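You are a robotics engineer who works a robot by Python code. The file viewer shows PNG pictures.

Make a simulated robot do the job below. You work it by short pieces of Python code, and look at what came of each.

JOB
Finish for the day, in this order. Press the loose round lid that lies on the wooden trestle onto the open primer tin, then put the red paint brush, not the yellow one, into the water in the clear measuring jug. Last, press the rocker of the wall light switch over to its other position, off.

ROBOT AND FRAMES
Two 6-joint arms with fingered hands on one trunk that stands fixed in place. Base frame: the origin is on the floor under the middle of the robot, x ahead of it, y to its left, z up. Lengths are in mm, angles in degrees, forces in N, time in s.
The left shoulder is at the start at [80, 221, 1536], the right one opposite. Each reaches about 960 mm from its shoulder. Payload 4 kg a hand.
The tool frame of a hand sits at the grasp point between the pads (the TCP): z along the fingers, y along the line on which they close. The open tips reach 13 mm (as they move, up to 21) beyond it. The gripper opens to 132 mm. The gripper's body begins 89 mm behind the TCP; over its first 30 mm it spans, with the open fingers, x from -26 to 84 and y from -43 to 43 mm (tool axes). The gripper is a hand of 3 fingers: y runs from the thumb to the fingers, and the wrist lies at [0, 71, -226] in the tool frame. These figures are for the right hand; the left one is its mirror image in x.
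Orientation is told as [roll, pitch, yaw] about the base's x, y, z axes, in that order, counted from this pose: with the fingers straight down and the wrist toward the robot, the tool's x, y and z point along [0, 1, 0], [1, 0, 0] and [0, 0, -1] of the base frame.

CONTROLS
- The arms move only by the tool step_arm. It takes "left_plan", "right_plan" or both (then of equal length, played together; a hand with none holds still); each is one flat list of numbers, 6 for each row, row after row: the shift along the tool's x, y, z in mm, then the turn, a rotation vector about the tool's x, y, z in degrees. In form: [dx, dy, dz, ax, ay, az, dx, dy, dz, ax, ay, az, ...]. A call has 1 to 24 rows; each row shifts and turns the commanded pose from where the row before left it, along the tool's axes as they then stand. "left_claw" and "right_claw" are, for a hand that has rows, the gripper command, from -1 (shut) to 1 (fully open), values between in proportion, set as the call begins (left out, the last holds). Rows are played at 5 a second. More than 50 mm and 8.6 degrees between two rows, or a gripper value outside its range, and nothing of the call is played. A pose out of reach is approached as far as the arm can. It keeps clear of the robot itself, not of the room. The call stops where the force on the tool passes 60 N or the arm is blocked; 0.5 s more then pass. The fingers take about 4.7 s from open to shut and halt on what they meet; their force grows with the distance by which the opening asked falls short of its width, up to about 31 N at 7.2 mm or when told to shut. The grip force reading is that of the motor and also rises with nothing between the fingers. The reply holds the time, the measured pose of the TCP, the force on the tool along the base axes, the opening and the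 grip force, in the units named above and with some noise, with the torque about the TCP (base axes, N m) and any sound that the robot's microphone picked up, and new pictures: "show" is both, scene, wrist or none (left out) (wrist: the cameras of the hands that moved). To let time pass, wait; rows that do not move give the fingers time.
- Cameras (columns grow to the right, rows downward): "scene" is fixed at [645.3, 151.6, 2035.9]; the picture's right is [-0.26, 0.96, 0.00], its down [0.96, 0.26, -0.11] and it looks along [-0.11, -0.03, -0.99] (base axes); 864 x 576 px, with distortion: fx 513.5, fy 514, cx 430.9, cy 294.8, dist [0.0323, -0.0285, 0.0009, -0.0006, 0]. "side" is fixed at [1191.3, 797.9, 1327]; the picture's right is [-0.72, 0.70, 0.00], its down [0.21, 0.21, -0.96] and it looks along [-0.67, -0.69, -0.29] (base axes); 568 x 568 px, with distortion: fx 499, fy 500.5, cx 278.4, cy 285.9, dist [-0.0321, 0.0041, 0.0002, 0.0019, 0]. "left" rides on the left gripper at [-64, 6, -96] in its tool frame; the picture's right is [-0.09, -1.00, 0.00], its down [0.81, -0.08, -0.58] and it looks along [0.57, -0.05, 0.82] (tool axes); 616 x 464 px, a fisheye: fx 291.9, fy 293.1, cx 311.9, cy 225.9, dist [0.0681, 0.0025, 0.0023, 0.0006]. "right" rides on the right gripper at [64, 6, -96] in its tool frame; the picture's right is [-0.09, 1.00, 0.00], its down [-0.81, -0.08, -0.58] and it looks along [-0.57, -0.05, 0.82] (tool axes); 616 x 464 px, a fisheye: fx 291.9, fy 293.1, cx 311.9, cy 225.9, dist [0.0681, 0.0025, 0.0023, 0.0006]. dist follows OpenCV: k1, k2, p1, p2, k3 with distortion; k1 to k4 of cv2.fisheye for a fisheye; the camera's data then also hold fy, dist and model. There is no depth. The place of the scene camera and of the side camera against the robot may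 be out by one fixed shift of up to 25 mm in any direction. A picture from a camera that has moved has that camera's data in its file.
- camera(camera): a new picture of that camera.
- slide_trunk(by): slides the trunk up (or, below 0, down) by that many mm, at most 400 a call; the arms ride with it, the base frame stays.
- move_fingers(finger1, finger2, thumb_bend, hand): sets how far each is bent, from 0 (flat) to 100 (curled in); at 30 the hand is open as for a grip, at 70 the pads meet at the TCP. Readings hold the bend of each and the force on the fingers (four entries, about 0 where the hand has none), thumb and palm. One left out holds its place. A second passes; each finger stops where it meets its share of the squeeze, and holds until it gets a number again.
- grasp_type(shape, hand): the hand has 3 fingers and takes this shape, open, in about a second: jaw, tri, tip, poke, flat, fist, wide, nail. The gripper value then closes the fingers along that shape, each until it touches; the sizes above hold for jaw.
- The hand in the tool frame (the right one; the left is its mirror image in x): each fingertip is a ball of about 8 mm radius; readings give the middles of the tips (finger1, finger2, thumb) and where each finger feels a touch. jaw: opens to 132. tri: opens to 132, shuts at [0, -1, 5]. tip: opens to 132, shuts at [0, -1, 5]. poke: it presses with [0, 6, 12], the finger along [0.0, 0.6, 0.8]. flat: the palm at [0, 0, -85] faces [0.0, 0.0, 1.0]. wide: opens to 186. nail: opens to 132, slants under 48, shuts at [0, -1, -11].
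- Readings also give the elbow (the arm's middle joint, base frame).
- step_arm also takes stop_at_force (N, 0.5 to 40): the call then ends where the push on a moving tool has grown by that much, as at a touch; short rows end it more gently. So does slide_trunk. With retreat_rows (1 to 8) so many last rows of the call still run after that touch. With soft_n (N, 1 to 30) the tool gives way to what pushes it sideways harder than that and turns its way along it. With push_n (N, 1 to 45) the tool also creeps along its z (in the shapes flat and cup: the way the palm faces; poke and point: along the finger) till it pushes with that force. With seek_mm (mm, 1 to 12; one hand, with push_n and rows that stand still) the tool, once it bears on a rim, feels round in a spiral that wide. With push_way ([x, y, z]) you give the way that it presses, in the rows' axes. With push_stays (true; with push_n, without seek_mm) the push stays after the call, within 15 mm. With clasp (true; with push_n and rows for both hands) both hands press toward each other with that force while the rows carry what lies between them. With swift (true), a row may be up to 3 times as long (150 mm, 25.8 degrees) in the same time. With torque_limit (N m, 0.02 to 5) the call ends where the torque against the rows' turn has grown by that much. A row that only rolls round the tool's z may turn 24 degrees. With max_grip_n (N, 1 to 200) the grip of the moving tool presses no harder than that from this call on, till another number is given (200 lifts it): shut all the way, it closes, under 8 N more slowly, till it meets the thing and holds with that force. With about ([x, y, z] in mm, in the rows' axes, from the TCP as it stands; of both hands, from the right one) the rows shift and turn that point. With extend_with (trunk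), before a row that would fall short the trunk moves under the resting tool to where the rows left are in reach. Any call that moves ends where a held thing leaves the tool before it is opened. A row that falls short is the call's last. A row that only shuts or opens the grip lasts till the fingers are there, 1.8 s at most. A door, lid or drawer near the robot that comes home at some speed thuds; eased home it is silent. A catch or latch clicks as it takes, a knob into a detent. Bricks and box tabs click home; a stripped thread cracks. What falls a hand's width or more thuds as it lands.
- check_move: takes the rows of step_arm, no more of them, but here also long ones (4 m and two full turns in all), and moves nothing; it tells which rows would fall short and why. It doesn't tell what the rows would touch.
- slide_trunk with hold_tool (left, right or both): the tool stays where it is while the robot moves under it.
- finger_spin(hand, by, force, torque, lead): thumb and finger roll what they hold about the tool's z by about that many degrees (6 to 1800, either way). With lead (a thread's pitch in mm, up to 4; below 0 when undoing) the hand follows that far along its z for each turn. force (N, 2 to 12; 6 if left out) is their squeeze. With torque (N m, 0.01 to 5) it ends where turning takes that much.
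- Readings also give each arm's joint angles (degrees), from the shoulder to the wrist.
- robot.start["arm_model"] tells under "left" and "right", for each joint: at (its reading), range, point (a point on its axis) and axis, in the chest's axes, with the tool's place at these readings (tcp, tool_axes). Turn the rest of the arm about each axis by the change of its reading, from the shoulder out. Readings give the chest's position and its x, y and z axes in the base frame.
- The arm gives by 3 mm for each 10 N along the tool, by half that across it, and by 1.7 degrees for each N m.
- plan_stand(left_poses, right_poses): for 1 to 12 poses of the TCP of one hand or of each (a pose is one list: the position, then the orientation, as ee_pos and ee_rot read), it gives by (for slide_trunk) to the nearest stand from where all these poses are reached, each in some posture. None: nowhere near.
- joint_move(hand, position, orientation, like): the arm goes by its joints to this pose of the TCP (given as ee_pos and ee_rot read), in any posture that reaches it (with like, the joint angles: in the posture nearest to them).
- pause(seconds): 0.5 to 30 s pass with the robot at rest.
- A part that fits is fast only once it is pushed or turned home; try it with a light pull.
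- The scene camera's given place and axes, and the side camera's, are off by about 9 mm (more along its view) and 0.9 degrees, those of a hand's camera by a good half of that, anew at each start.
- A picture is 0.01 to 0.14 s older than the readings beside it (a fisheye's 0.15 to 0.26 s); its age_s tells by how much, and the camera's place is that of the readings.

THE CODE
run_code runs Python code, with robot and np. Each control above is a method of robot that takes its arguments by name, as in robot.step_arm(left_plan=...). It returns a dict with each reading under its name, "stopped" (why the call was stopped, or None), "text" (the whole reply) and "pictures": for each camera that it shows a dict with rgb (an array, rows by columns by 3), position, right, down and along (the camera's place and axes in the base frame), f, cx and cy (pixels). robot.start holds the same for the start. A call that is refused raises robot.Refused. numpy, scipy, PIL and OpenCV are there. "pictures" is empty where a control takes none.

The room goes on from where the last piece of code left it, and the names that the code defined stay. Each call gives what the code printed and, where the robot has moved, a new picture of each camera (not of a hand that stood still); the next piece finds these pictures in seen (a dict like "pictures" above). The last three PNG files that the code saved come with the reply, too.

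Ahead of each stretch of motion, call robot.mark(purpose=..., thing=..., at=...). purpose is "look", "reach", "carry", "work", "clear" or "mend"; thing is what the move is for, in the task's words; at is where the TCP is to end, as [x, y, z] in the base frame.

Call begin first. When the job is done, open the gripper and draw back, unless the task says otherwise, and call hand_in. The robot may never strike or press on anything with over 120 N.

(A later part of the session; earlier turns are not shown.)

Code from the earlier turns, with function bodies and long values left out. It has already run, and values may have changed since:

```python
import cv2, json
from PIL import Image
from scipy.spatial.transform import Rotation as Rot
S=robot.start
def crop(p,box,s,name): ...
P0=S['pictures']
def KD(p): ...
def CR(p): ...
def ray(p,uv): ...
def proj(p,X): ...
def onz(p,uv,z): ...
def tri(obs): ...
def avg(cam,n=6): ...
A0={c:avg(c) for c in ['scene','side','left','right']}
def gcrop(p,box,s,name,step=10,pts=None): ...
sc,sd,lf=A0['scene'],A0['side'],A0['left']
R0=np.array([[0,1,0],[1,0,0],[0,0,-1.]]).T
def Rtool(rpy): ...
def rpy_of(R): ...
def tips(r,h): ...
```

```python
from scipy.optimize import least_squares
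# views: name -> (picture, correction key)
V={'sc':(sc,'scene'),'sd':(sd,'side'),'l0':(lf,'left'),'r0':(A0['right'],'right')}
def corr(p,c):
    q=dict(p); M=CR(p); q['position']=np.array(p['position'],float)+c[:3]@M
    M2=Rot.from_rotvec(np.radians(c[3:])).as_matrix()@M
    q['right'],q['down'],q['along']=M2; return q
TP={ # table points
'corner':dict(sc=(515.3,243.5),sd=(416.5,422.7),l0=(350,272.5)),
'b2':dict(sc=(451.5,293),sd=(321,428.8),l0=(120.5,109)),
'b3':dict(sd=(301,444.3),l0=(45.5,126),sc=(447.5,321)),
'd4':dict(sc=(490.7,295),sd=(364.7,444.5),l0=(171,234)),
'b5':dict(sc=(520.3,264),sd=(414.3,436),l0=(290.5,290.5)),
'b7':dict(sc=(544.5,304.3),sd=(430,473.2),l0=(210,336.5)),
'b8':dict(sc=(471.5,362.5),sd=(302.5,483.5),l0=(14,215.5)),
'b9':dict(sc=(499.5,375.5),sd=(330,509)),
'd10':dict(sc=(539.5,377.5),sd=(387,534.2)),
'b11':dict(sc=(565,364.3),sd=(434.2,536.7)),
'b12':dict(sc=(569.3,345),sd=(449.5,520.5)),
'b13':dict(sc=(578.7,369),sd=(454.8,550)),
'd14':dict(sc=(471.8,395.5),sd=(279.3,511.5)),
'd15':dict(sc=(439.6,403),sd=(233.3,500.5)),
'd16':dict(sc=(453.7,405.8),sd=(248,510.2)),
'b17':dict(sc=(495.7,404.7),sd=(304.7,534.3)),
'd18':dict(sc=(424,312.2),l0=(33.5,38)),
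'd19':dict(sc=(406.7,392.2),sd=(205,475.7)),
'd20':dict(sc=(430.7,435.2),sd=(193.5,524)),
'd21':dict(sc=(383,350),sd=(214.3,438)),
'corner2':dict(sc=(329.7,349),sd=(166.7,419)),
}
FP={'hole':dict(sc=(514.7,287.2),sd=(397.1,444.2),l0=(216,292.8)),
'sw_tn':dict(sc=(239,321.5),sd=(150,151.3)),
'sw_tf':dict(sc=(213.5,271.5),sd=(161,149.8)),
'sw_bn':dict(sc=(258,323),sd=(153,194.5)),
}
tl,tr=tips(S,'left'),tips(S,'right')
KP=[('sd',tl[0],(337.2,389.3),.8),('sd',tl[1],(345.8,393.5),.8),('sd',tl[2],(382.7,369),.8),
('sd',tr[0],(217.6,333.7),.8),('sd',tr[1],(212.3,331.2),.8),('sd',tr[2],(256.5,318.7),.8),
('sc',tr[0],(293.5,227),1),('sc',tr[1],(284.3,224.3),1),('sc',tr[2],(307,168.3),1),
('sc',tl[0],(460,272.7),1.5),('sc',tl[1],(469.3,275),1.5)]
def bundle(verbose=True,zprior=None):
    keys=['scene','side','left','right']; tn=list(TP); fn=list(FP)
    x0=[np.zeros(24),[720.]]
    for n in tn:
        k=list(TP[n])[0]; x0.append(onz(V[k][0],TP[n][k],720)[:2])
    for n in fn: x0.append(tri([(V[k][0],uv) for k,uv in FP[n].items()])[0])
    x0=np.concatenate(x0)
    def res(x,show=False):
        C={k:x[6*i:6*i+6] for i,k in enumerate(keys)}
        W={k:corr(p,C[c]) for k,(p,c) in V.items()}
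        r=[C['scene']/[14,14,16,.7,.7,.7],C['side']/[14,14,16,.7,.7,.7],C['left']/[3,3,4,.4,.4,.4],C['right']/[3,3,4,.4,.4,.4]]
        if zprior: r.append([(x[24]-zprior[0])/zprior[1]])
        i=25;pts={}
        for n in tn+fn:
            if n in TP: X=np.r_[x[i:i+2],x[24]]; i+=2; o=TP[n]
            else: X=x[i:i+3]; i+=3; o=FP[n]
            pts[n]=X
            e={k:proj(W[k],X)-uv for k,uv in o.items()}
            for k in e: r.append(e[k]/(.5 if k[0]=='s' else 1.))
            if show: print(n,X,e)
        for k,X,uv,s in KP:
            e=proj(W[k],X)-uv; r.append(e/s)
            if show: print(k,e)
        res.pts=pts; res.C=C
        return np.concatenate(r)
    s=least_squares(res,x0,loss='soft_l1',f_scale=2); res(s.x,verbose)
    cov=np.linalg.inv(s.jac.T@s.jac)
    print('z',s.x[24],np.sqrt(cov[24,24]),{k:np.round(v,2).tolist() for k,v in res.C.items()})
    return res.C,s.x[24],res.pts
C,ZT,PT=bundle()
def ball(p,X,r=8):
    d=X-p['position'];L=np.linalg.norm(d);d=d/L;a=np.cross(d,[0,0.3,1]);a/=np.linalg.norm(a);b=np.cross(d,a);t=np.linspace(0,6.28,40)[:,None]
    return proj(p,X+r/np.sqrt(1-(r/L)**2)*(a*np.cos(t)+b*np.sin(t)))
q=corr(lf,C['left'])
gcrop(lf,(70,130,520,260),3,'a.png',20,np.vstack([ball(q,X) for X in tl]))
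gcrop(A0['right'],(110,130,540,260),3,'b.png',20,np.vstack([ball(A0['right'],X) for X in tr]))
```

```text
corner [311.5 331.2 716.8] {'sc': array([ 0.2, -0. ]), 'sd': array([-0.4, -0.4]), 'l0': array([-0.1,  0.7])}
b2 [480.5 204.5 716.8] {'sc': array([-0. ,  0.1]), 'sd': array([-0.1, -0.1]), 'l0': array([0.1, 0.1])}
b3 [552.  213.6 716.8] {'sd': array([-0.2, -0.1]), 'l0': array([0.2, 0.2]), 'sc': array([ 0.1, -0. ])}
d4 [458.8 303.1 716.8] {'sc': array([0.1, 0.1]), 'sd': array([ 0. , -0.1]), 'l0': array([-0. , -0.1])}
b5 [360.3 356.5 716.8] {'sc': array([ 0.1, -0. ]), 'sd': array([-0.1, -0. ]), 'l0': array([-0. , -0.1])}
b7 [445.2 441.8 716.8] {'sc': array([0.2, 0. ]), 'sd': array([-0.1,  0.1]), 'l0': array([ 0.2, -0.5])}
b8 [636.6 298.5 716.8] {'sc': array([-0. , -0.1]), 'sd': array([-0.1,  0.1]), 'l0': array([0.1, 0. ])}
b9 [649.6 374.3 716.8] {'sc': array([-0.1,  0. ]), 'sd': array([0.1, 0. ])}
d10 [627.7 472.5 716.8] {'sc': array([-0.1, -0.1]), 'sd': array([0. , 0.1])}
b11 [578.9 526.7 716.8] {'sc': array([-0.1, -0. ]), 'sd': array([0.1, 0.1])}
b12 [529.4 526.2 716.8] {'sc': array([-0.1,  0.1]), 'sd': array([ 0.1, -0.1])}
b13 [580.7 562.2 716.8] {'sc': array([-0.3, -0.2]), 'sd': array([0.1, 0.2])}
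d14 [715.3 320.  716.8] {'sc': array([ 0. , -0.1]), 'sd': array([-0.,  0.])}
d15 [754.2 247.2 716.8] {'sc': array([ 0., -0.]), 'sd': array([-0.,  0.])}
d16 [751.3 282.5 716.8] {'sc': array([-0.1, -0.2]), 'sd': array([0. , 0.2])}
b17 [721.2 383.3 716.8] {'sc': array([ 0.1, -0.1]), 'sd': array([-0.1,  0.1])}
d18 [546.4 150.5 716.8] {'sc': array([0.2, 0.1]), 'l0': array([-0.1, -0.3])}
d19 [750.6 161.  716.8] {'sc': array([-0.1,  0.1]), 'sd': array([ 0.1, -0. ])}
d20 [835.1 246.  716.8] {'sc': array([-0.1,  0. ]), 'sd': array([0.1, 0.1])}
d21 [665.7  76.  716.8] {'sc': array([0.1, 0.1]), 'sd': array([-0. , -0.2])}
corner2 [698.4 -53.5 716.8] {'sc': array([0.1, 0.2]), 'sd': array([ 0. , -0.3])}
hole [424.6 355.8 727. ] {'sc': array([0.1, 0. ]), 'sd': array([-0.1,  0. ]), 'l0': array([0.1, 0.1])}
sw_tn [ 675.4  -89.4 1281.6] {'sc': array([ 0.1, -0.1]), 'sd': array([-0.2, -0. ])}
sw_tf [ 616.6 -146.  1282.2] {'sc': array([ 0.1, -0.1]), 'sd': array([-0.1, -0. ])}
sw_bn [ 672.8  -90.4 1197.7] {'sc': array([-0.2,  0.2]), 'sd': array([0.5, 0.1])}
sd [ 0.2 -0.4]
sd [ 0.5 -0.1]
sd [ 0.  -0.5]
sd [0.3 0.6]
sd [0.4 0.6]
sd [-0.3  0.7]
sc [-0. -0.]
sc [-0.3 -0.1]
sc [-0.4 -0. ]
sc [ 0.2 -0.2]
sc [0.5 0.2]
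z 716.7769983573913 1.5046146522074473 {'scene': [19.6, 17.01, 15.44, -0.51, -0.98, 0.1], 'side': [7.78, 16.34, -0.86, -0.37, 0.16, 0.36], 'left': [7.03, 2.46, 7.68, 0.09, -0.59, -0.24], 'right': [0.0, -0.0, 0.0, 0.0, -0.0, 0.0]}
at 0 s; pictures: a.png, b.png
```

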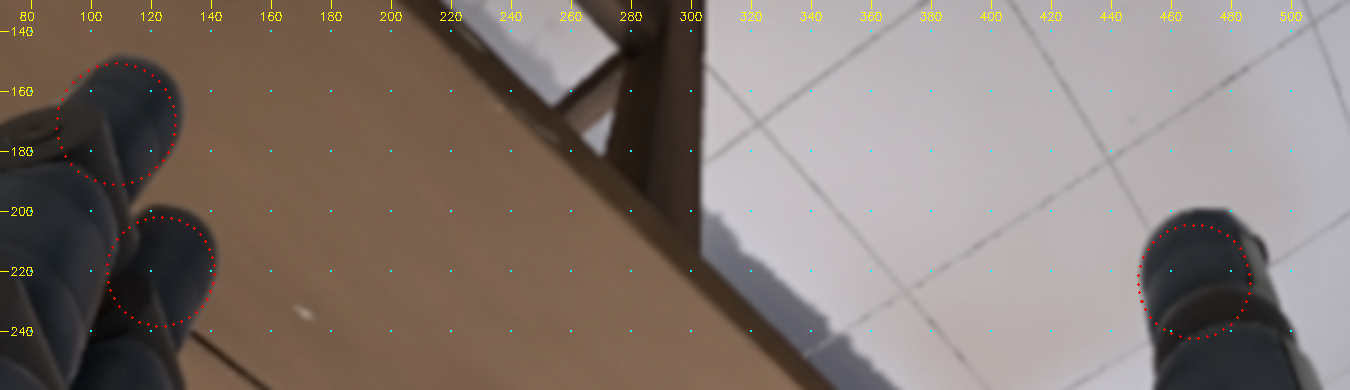

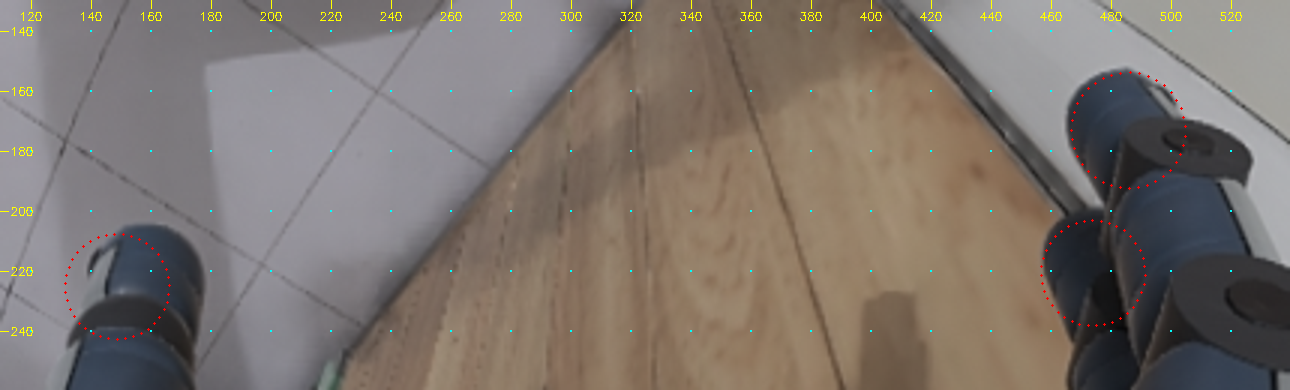

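```python
pq=proj(q,tl)
KP+= [('l0',tl[0],pq[0]+[1.7,-2],2),('l0',tl[1],pq[1]+[.5,-3],2),('l0',tl[2],pq[2]+[2,-4],2)]
C,ZT,PT=bundle(False)
cs,cd,cl=corr(sc,C['scene']),corr(sd,C['side']),corr(lf,C['left'])
from scipy.ndimage import map_coordinates, gaussian_filter
def circ(c,r,n=60):
    t=np.linspace(0,2*np.pi,n,endpoint=False); return np.array(c)+np.c_[r*np.cos(t),r*np.sin(t),0*t]
def fitcirc(obs,x0):
    def res(x):
        r=[]
        for p,uvs in obs:
            cc=proj(p,circ(x[:3],x[3],360)).astype(np.float32)
            r+=[cv2.pointPolygonTest(cc,(float(u),float(v)),True) for u,v in uvs]
        return np.array(r)
    s=least_squares(res,x0,diff_step=None,jac=lambda x:np.array([(res(x+e*.2)-res(x-e*.2))/.4 for e in np.eye(4)]).T,loss='soft_l1',f_scale=.5)
    return s.x,np.std(s.fun)
lid=fitcirc([(cs,[(474.7,345.5),(514.2,345.5),(494.3,325.7),(494.5,365.5)]),(cd,[(314,478.5),(369.3,482.5),(338,462.8),(346,499)])],[590,343,722,50.])
tin=fitcirc([(cs,[(403.3,340.5),(450.7,340.5),(427,316.6),(427,364.3)]),(cd,[(236.2,399),(292.3,398),(264.5,383.3),(264,413.7)])],[610,175,830,55.])
print(lid,tin)
L=lid[0];T=tin[0]
gcrop(cs,(395,305,525,375),10,'a.png',10,np.r_[proj(cs,circ(L[:3],L[3])),proj(cs,circ(T[:3],T[3]))])
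gcrop(cd,(225,375,380,510),9,'b.png',10,np.r_[proj(cd,circ(L[:3],L[3])),proj(cd,circ(T[:3],T[3])),proj(cd,circ([T[0],T[1],ZT],T[3]))])
gcrop(cd,(95,415,215,568),7,'c.png',10)
```

```text
z 717.302719977446 0.9996376250691947 {'scene': [20.12, 17.63, 13.95, -0.5, -0.97, 0.05], 'side': [6.95, 15.61, -2.3, -0.35, 0.12, 0.34], 'left': [6.53, 3.78, 7.8, 0.02, -0.51, -0.34], 'right': [0.0, 0.0, 0.0, 0.0, 0.0, 0.0]}
(array([581.9, 343.6, 720.4,  49.7]), np.float64(0.1731029782610366)) (array([617.3, 176.4, 831.5,  54.5]), np.float64(0.461181143621809))
at 0 s; pictures: a.png, b.png, c.png
```

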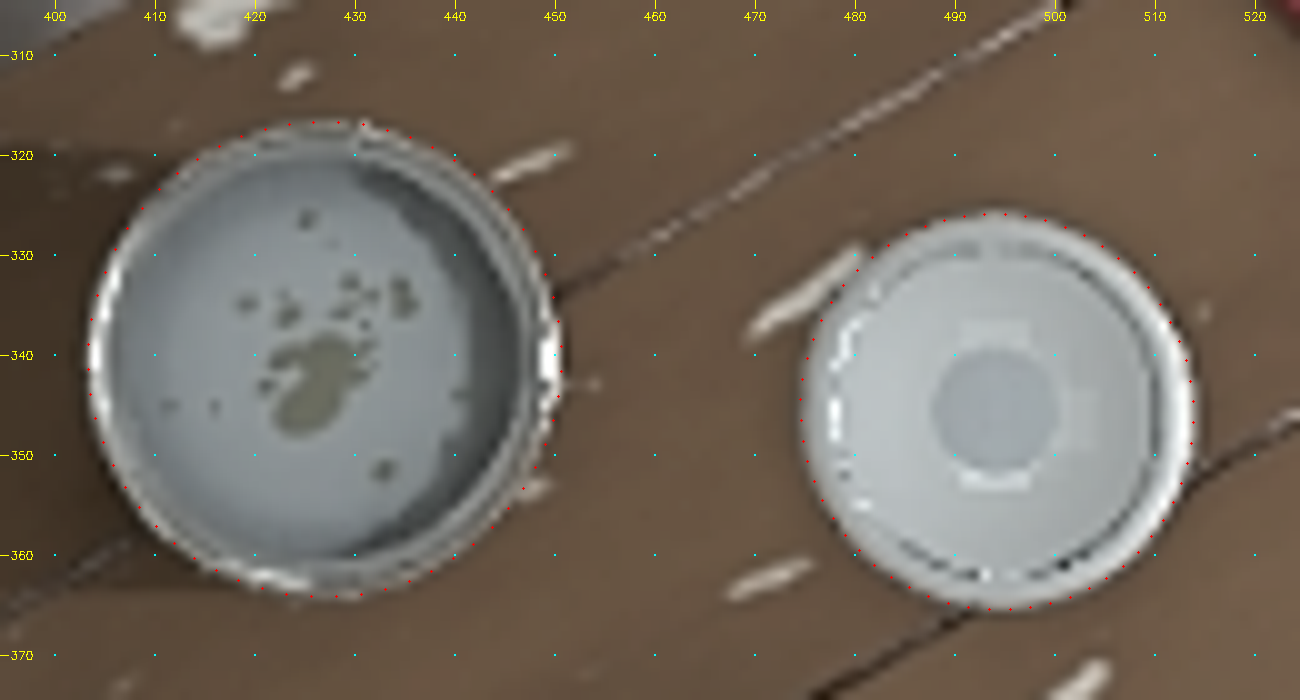

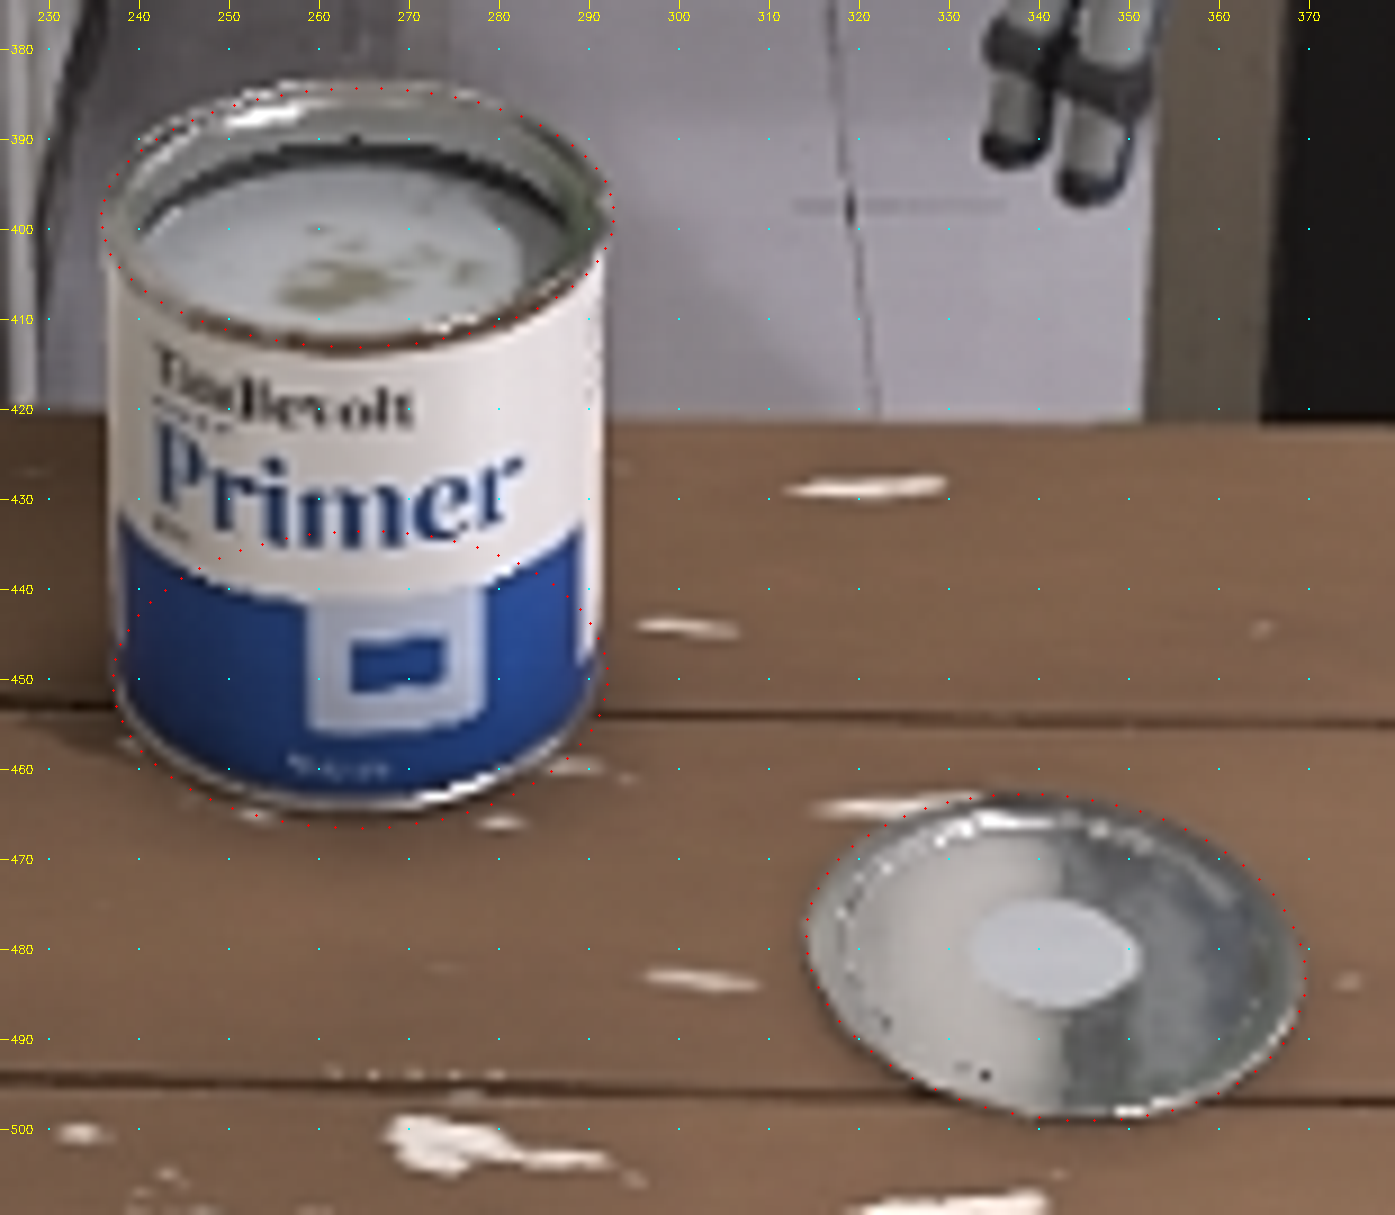

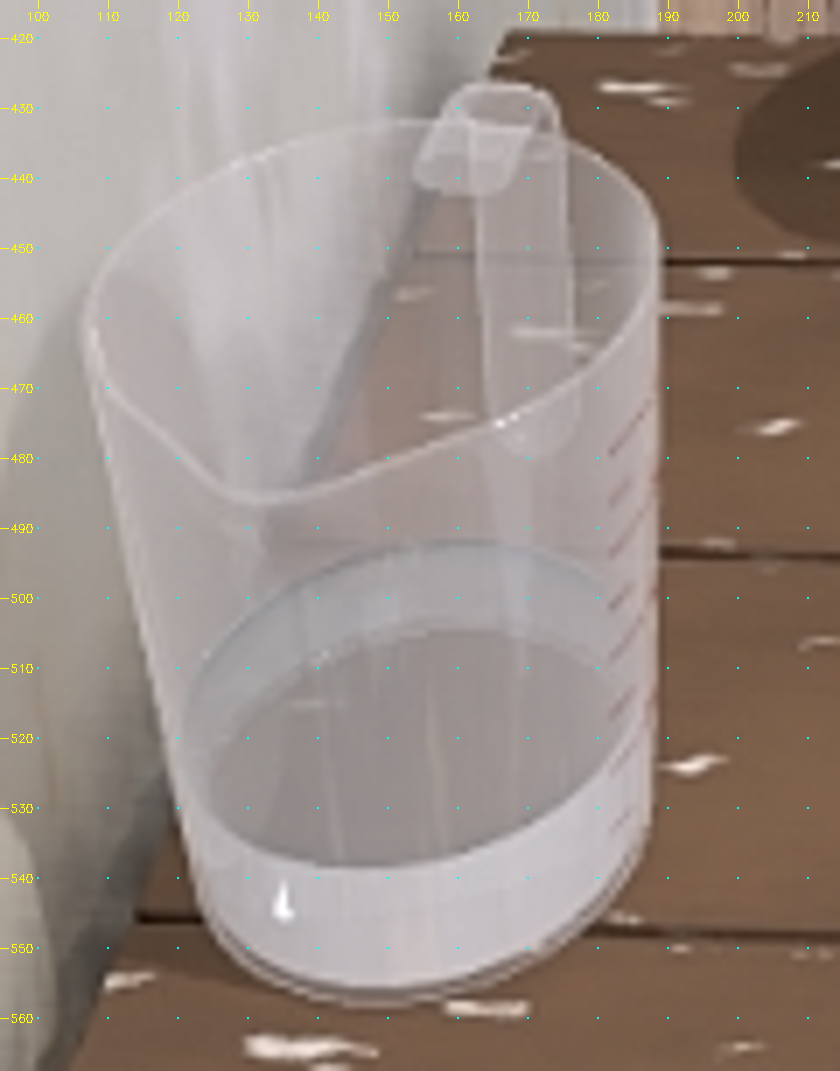

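```python
jug=fitcirc([(cs,[(386.5,468),(441.7,468),(392,484.5),(402,494),(390.5,453)]),(cd,[(106.5,461),(189,450),(153,431.5),(125,438.5),(180,468),(112,448)])],[895,220,867,62.])
jugb=fitcirc([(cs,[(414,434.3),(425,437)]),(cd,[(149,558.3),(130,554),(170,553),(185,540)])],[895,220,719,50.])
print('jug',jug,jugb, 'spout',tri([(cs,(428,499)),(cd,(131,486))]))
bh=onz(cs,(508.7,279),725); bt=onz(cs,(561.5,342),724); print('brush',bh,bt,np.linalg.norm(bt-bh),np.degrees(np.arctan2(*(bt-bh)[1::-1])),PT['hole'])
print('lid centre',tri([(cs,(494.2,345.5)),(cd,(341.8,480.4))]))
print({k:PT[k] for k in PT if k[:2]=='sw'})
print('rocker top',tri([(cs,(243.5,307)),(cd,(158,158))]),tri([(cs,(229.5,280.5)),(cd,(164,157))]))
AM=S['arm_model']['left']
JI=[0,1,3,4,5,6]
def fk(q,cz):
    M=np.eye(3);t=np.zeros(3);pts=[]
    for j,a in zip(JI,q):
        ax=np.array(AM['axis'][j]);p=np.array(AM['point'][j]);pts.append(M@p+t)
        R=Rot.from_rotvec(ax/np.linalg.norm(ax)*np.radians(a-AM['at'][j])).as_matrix()
        t=t+M@(p-R@p);M=M@R
    o=np.array([2.2,.5,cz])
    return M@np.array(AM['tcp'])+t+o, M@np.array(AM['tool_axes']).T, np.array(pts)+o
lo=np.array([AM['range'][j][0] for j in JI]);hi=np.array([AM['range'][j][1] for j in JI])
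Q0=np.array([AM['at'][j] for j in JI])
def ik(P,R,cz,q0=Q0):
    def res(q):
        p,r,_=fk(q,cz); return np.r_[p-P,200*Rot.from_matrix(r@R.T).as_rotvec()]
    s=least_squares(res,np.clip(q0,lo+.01,hi-.01),bounds=(lo,hi),max_nfev=60); return s.x,np.linalg.norm(s.fun)
def Rins(head,al):
    h=np.array([np.cos(np.radians(head)),np.sin(np.radians(head)),0]);a=np.radians(al)
    z=h*np.cos(a)-np.array([0,0,1])*np.sin(a); x=-h*np.sin(a)-np.array([0,0,1])*np.cos(a)
    return np.c_[x,np.cross(z,x),z]
for cz in [1400,1350,1300,1250,1200,1150]:
    print('cz',cz)
    for n,P,R in [('lid0',[582,344,736],Rtool([0,0,0])),('tin0',[617,176,880],Rtool([0,0,0])),('lid-38',[582,344,736],Rtool([0,0,-38])),('tin-38',[617,176,880],Rtool([0,0,-38])),
      ('lid-80',[582,344,736],Rtool([0,0,-80])),('tin-80',[617,176,880],Rtool([0,0,-80])),
      ('brush',[440,378,732],Rtool([0,0,-38])),('brushup',[440,378,800],Rtool([0,0,-38])),('jug',[930,230,860],Rins(20,27)),('jugup',[930,230,1020],Rins(20,27))]:
        q,e=ik(np.array(P),R,cz); print('  ',n,q,round(e,1))
```

```text
jug (array([891. , 221.9, 862.3,  60. ]), np.float64(0.3206070870436644)) (array([892.5, 223.9, 722.2,  51.5]), np.float64(0.2018425344366009)) spout (array([945.1, 268.5, 863. ]), [0.7, 0.7])
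brush [408.5 336.8 725. ] [528.5 504.6 724. ] 206.34672549462317 54.43398577421373 [425.4 356.6 727.6]
lid centre (array([581.6, 343.6, 719.3]), [0.1, 0.1])
{'sw_tn': array([ 675.9,  -89.1, 1282.4]), 'sw_tf': array([ 617. , -145.7, 1283. ]), 'sw_bn': array([ 673.3,  -90.1, 1198.5])}
rocker top (array([ 655. ,  -94.5, 1268.8]), [0.4, 0.4]) (array([ 622.8, -125.5, 1269. ]), [0.1, 0.1])
cz 1400
   lid0 [ 12.1  47.1  12.1  -7.8 -97.1 -10.4] 7.4
   tin0 [  -4.3   63.3    2.     2.9 -111.2    4.2] 26.6
   lid-38 [  8.1  38.7  27.9 -27.8 -96.1 -41.7] 0.0
   tin-38 [  -8.5   55.6   17.4  -20.2 -115.   -31.5] 33.9
   lid-80 [  5.9  24.9  51.8 -40.3 -82.5 -78.4] 0.0
   tin-80 [ -11.8   29.4   69.   -39.5 -110.5  -78.5] 0.0
   brush [  15.2    8.9   74.2  -32.6 -106.9  -56.3] 0.0
   brushup [  15.5    6.8   88.   -35.  -115.   -63.6] 6.4
   jug [  0.6  50.2  12.1  98.7 -22.6  -0. ] 51.6
   jugup [  0.6  45.9  42.9  48.9 -30.2  54.7] 0.0
cz 1350
   lid0 [  12.1   38.7   37.1   -8.6 -115.   -13. ] 0.7
   tin0 [  -4.3   66.7    2.     3.  -115.     4.6] 41.9
   lid-38 [   8.1   32.1   48.7  -29.3 -108.6  -48.6] 0.0
   tin-38 [  -8.5   66.9    2.   -19.7 -114.1  -30.3] 45.6
   lid-80 [  5.9  22.3  64.5 -39.9 -90.3 -84.9] 0.0
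   tin-80 [ -11.7   29.9   76.2  -41.6 -115.   -84.3] 5.8
   brush [  15.2    7.6   84.2  -34.4 -114.3  -61.4] 0.0
   brushup [  16.3    4.    98.4  -36.5 -115.   -69.4] 29.8
   jug [  0.6  53.   12.1  94.9 -22.4   4.1] 24.8
   jugup [  0.6  45.2  52.5  39.4 -36.7  66. ] 0.0
cz 1300
   lid0 [  12.1   50.9   19.4   -8.5 -115.   -12.7] 28.0
   tin0 [  -4.5   22.7   84.7    4.9 -115.     8.2] 139.8
   lid-38 [   8.3   30.1   59.7  -31.3 -115.   -54.3] 8.8
   tin-38 [  -7.8   26.6   81.8  -29.6 -115.   -51.1] 111.7
   lid-80 [  5.9  21.5  74.1 -40.2 -97.  -90.5] 0.0
   tin-80 [ -11.7   29.7   83.5  -44.1 -115.   -90.6] 27.8
   brush [  16.1    4.9   94.8  -36.  -115.   -67.4] 21.6
   brushup [  16.8    2.   107.7  -38.3 -115.   -74.8] 51.5
   jug [  0.6  56.2  12.1  88.9 -22.3  10.6] 0.3
   jugup [  0.6  46.2  59.   34.  -42.7  73. ] 0.0
cz 1250
   lid0 [  12.1   63.     2.    -8.2 -113.5  -12. ] 42.1
   tin0 [  -4.4   18.7   96.8    5.7 -115.     9.1] 164.1
   lid-38 [   8.8   27.4   70.3  -33.6 -115.   -60.9] 38.8
   tin-38 [  -8.4   24.3   92.4  -34.1 -115.   -56.3] 134.1
   lid-80 [   5.9   22.    81.7  -41.2 -103.1  -95.9] 0.0
   tin-80 [ -12.1   30.2   89.7  -47.3 -115.   -96.7] 47.5
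   brush [  16.7    2.6  104.5  -37.6 -115.   -72.9] 43.9
   brushup [  17.     0.9  115.8  -40.7 -115.   -79.9] 72.1
   jug [  0.6  46.3  40.4  51.7 -28.9  51.4] 0.0
   jugup [  0.6  48.4  63.5  30.5 -48.3  77.9] 0.0
cz 1200
   lid0 [  12.8   20.6   82.7  -12.4 -115.   -21.3] 118.2
   tin0 [  -4.3   17.2  105.     6.7 -115.    10. ] 186.5
   lid-38 [   8.8   24.4   81.8  -36.5 -115.   -67.2] 64.4
   tin-38 [  -9.7   24.5   99.1  -40.4 -115.   -62.5] 154.0
   lid-80 [   5.9   23.5   87.8  -42.6 -108.8 -101.2] 0.0
   tin-80 [ -12.9   31.8   94.6  -51.7 -115.  -102.8] 65.0
   brush [  17.     1.2  113.   -39.7 -115.   -78.1] 64.8
   brushup [  16.5    0.9  122.8  -43.9 -115.   -85.2] 91.8
   jug [  0.6  45.2  50.9  40.9 -35.4  64.2] 0.0
   jugup [  0.6  51.4  66.3  28.2 -53.4  81.7] 0.0
cz 1150
   lid0 [  12.7   16.1   95.6  -14.  -115.   -23.4] 143.3
   tin0 [  -4.    17.   111.2    8.3 -115.    11.4] 207.7
   lid-38 [   8.5   22.9   91.1  -40.2 -115.   -73. ] 86.6
   tin-38 [ -11.9   27.1  102.6  -50.4 -115.   -71.6] 171.1
   lid-80 [   5.9   26.    92.6  -44.6 -114.1 -106.6] 0.0
   tin-80 [ -14.2   34.5   97.9  -57.2 -115.  -109.3] 79.9
   brush [  16.8    0.8  120.4  -42.6 -115.   -83.3] 84.8
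   brushup [  15.4    2.2  128.3  -48.8 -115.   -91.3] 110.7
   jug [  0.6  45.9  57.9  34.9 -41.5  71.8] 0.0
   jugup [  0.6  55.2  67.8  26.6 -58.   84.6] 0.0
at 0 s; pictures: none, as the robot has not moved
```

```python
from scipy.interpolate import CubicSpline, PchipInterpolator
from scipy.spatial.transform import Slerp, RotationSpline
last=S
def cur(r=None):
    r=r or last; return np.array(r['left_ee_pos'],float),Rtool(r['left_ee_rot'])
def path(wps,vmax=40,wmax=7.8,start=None,ramp=2.):
    P0_,R0_=start or cur()
    Ps=np.array([P0_]+[np.array(w[0],float) for w in wps]); Rs=Rot.from_matrix([R0_]+[w[1] for w in wps])
    seg=[max(np.linalg.norm(Ps[i+1]-Ps[i])/vmax,np.degrees((Rs[i].inv()*Rs[i+1]).magnitude())/wmax,1e-3) for i in range(len(wps))]
    u=np.r_[0,np.cumsum(seg)]; fp=PchipInterpolator(u,Ps); fr=Slerp(u,Rs)
    uu=np.linspace(0,u[-1],400); pp=fp(uu); rr=fr(uu)
    c=np.r_[0,np.cumsum(np.maximum(np.linalg.norm(np.diff(pp,axis=0),axis=1)/vmax,np.degrees((rr[:-1].inv()*rr[1:]).magnitude())/wmax))]
    n=int(np.ceil(c[-1]+ramp)); t=np.linspace(0,n,n*20+1); v=np.minimum(1,np.minimum(t,n-t)/max(ramp,1e-6)); s=np.r_[0,np.cumsum((v[1:]+v[:-1])/2)]; s=s/s[-1]*c[-1]
    us=np.clip(np.interp(s[20::20],c,uu),0,u[-1])
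    return [(P0_,R0_)]+[(fp(a),fr(a).as_matrix()) for a in us]
def rows(ps):
    o=[]
    for (p,R),(p2,R2) in zip(ps[:-1],ps[1:]):
        o+=list(R.T@(p2-p))+list(np.degrees(Rot.from_matrix(R.T@R2).as_rotvec()))
    return [round(float(a),3) for a in o]
def rep(r):
    global last; last=r
    print('stopped:',r['stopped'])
    print('\n'.join(l for l in r['text'].split('\n') if not l.startswith(('right_','chest axes','trunk travel','left_elbow'))))
    return r
def go(wps,vmax=40,wmax=7.8,ramp=2.,**k):
    ps=path(wps,vmax,wmax,ramp=ramp); print('rows',len(ps)-1)
    return rep(robot.step_arm(left_plan=rows(ps),**k))
def claw(g): return -1+2*g/132
RL=Rtool([0,0,-92])
w=[([582,343.6,900],RL)]
print(robot.check_move(left_plan=rows(path(w)))['text'])
q=Q0
for p,R in path(w):
    q,e=ik(p,R,1535.5,q); print(p,q,round(e,1))
print(ik(np.array([617,176,885]),RL,1400,q))
```

```text
every row is in reach
left fingertips at the last pose, as now bent (base frame): [[567.0, 269.0, 896.0], [591.0, 268.0, 896.0], [584.0, 417.0, 896.0]]
[363.5 221.9 802. ] [   0.1   -0.1   73.6   -0.  -113.6    0.1] 0.0
[368.1 224.4 804. ] [   0.1    0.4   73.3   -1.4 -113.9   -2. ] 0.0
[381.7 232.  810.2] [   0.2    2.2   72.4   -5.5 -114.4   -8.2] 0.0
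[399.9 242.2 818.3] [   0.3    4.3   71.3  -11.  -114.4  -16.5] 0.0
[418.1 252.3 826.5] [   0.4    6.3   70.3  -16.2 -113.6  -24.9] 0.0
[436.3 262.5 834.7] [   0.7    8.2   69.4  -21.2 -112.   -33.1] 0.0
[454.5 272.6 842.8] [   1.    10.    68.5  -25.7 -109.7  -41.2] 0.0
[472.8 282.8 851. ] [   1.3   11.6   67.8  -29.6 -106.8  -49. ] 0.0
[491.  292.9 859.2] [   1.8   13.1   67.1  -33.  -103.4  -56.6] 0.0
[509.2 303.  867.3] [  2.4  14.6  66.5 -35.8 -99.5 -63.9] 0.0
[527.4 313.2 875.5] [  3.1  16.   66.  -37.9 -95.2 -71.1] 0.0
[545.6 323.3 883.7] [  3.9  17.4  65.4 -39.4 -90.5 -78.2] 0.0
[563.8 333.5 891.8] [  4.9  18.8  64.7 -40.1 -85.6 -85.3] 0.0
[577.4 341.1 898. ] [  5.6  19.9  64.2 -40.3 -81.8 -90.6] 0.0
[582.  343.6 900. ] [  5.9  20.3  63.9 -40.2 -80.6 -92.4] 0.0
(array([ -12.2,   26.9,   73.8,  -40.8, -104.9,  -89.2]), np.float64(2.549515207828854e-13))
at 0 s; pictures: scene, side
```

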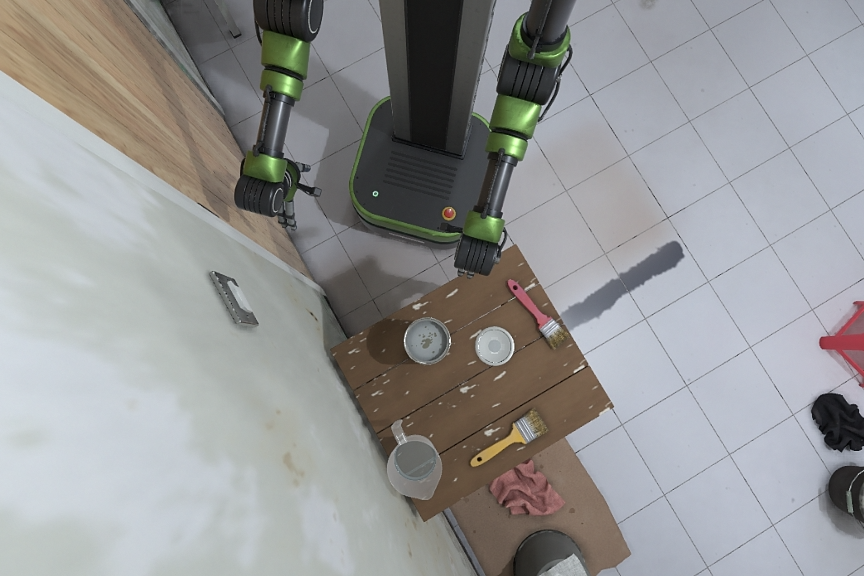

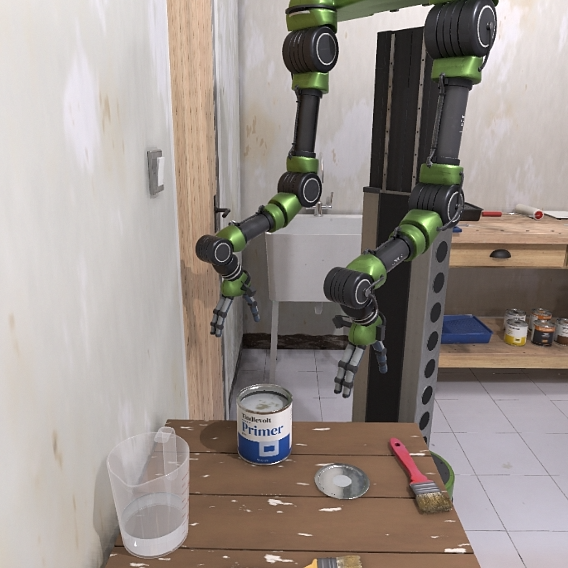

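```python
robot.mark(purpose='reach',thing='loose round lid',at=[582,344,737])
go(w,left_claw=claw(116))
A1={c:avg(c) for c in ['scene','side','left']}
c1=corr(A1['left'],C['left'])
tp=np.array([PT[n] for n in PT if n[:2]!='sw'])
gcrop(c1,(0,0,616,464),2,'a.png',40,np.r_[proj(c1,circ(L[:3],L[3])),proj(c1,circ(T[:3],T[3])),proj(c1,tp)])
gcrop(c1,(240,70,420,230),7,'b.png',10,np.r_[proj(c1,circ(L[:3],L[3])),proj(c1,tp)])
```

```text
rows 14
stopped: None
t: 4.1
left_ee_pos: [582.5, 342.5, 900.6]
left_ee_rot: [0.1, -0.2, -92.1]
left_contact_force: [0.0, -0.1, -0.8]
left_ft_torque: [0.0, 0.03, -0.01]
left_finger_gap: 115.6
left_finger_force: 0.1
left_shape: jaw
left_bend: [35.0, 35.0, 35.0]
left_finger forces: [0.0, 0.1, 0.0, 0.0, 0.0, 0.0]
left_fingertips: [[-12.2, 65.2, 4.8], [11.9, 65.5, 5.8], [0.7, -66.7, 3.7]]
left_joint angles: [5.9, 19.6, 0.0, 65.4, -39.9, -80.9, -92.8]
left joints allow a turn about the tool's z of: [70.0, -280.0]
chest position: [3.0, 0.2, 1535.8]
at 4 s; pictures: scene, left, side, a.png, b.png
```

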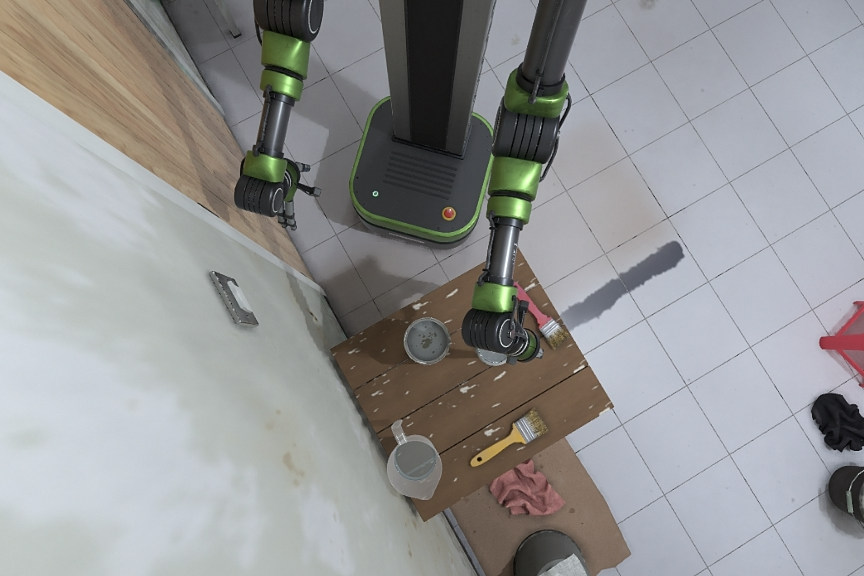

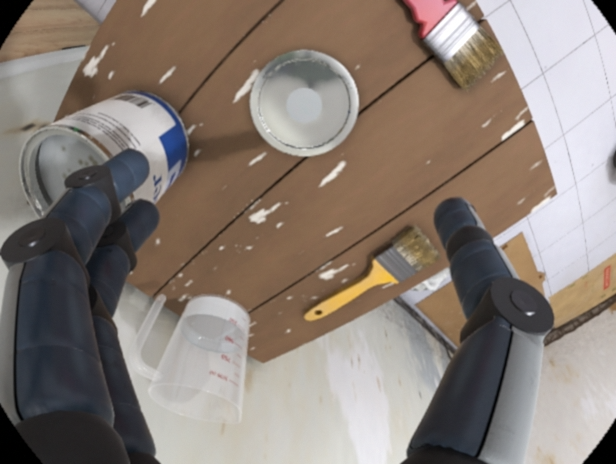

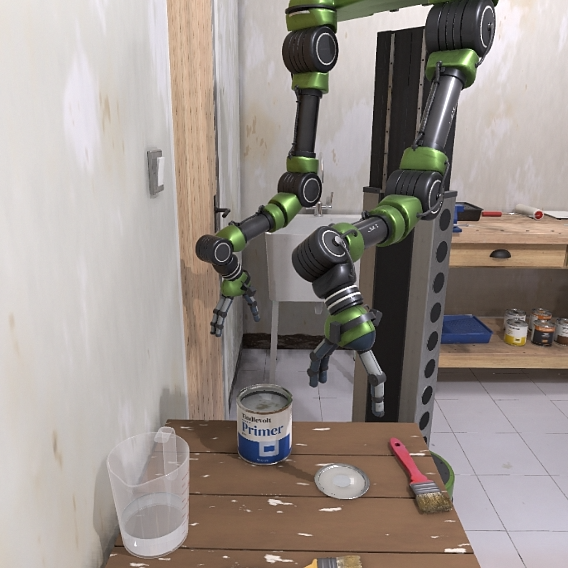

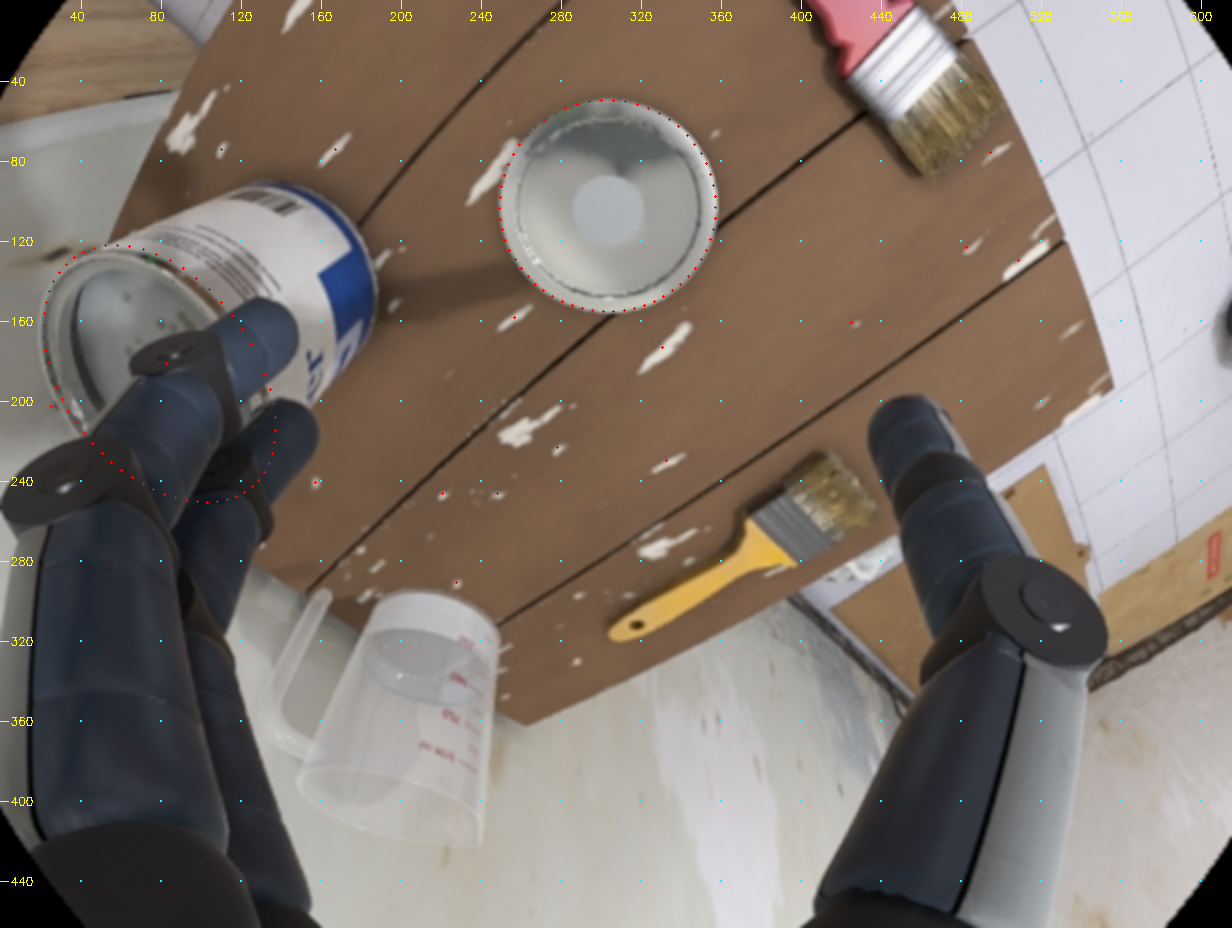

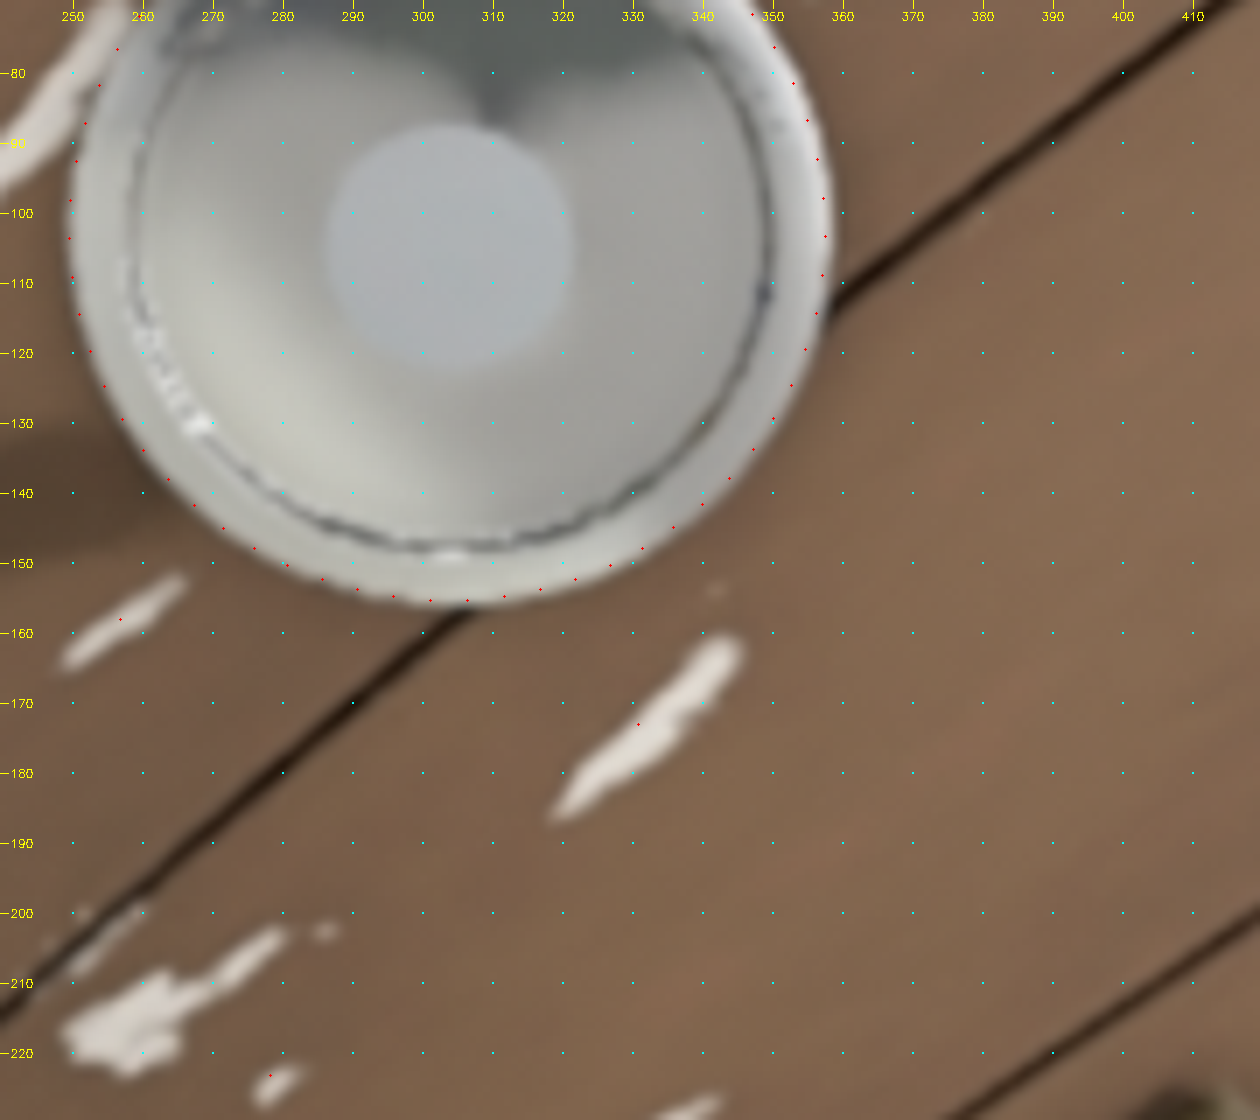

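```python
from scipy import ndimage as ndi
def blob(p,uv,rad=4,win=22):
    g=p['rgb'][:,:,2].astype(float);u,v=int(round(uv[0])),int(round(uv[1]))
    if u<win or v<win or u>=g.shape[1]-win or v>=g.shape[0]-win: return None
    a=g[v-win:v+win+1,u-win:u+win+1];bg=np.percentile(a,35)
    c=a[win-rad:win+rad+1,win-rad:win+rad+1];i,j=np.unravel_index(c.argmax(),c.shape);pk=c.max()
    if pk-bg<20: return None
    lab,n=ndi.label(a>bg+.45*(pk-bg),np.ones((3,3)));m=lab==lab[win-rad+i,win-rad+j]
    if m[0].any() or m[-1].any() or m[:,0].any() or m[:,-1].any(): return None
    y,x=ndi.center_of_mass((a-bg)*m); r=(u-win+x,v-win+y)
    return r if np.hypot(r[0]-uv[0],r[1]-uv[1])<rad+1 else None
def addview(name,p,names):
    V[name]=(p,'left');q=corr(p,C['left'])
    for n in names:
        b=blob(p,proj(q,PT[n]))
        if b: TP[n][name]=b
        print(n,None if b is None else np.array(b)-proj(q,PT[n]),end='; ')
addview('l1',A1['left'],['b3','b8','b9','d10','b11','b12','d14','d15','d16','b17','d18','d19'])
robot.mark(purpose='reach',thing='loose round lid',at=[582,344,731])
rep(robot.slide_trunk(by=-135))
A2={c:avg(c) for c in ['scene','side','left']}
addview('l2',A2['left'],['b8','b9','d10','d14','d15','d16','b17'])
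C,ZT,PT=bundle(False)
c2=corr(A2['left'],C['left'])
tp=np.array([PT[n] for n in PT if n[:2]!='sw'])
gcrop(c2,(130,60,490,360),4,'a.png',20,np.r_[proj(c2,circ(L[:3],L[3])),proj(c2,tp)])
c1=corr(A1['left'],C['left'])
gcrop(c1,(10,80,200,230),7,'b.png',10,np.r_[proj(c1,circ(T[:3],T[3])),proj(c1,circ([T[0],T[1],ZT],T[3]))])
```

```text
b3 [-0.4  0.1]; b8 [0.  0.6]; b9 [2.2 0.2]; d10 [2.7 1. ]; b11 [3.3 0.2]; b12 [ 4.1 -0.4]; d14 [0.5 1.4]; d15 [0.5 1.1]; d16 [0.7 1.2]; b17 [0.9 1.5]; d18 [-0.1  0.1]; d19 [0.4 0.5]; stopped: None
t: 6.3
left_ee_pos: [582.3, 340.9, 767.0]
left_ee_rot: [0.1, -0.2, -92.1]
left_contact_force: [0.6, 0.0, 1.0]
left_ft_torque: [0.03, 0.0, 0.0]
left_finger_gap: 115.6
left_finger_force: 0.0
left_shape: jaw
left_bend: [35.0, 35.0, 35.0]
left_finger forces: [0.0, 0.0, 0.0, 0.0, 0.0, 0.1]
left_fingertips: [[-12.2, 65.2, 4.8], [11.9, 65.5, 5.8], [0.7, -66.7, 3.7]]
left_joint angles: [5.8, 19.6, 0.0, 65.6, -39.9, -81.1, -92.8]
chest position: [2.4, 1.4, 1400.6]
b8 [0.1 3.2]; b9 None; d10 None; d14 [0.7 3.6]; d15 [0.7 2.4]; d16 [0.6 2.8]; b17 [0.8 4.1]; z 718.4479079999699 0.8098268150538045 {'scene': [15.9, 14.53, 12.07, -0.35, -1.13, -0.01], 'side': [4.85, 12.67, -3.85, -0.25, 0.04, 0.31], 'left': [7.19, 3.38, 8.78, 0.13, -0.07, -0.3], 'right': [-0.0, -0.0, -0.0, 0.0, -0.0, -0.0]}
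at 6 s; pictures: scene, right, left, side, a.png, b.png
```

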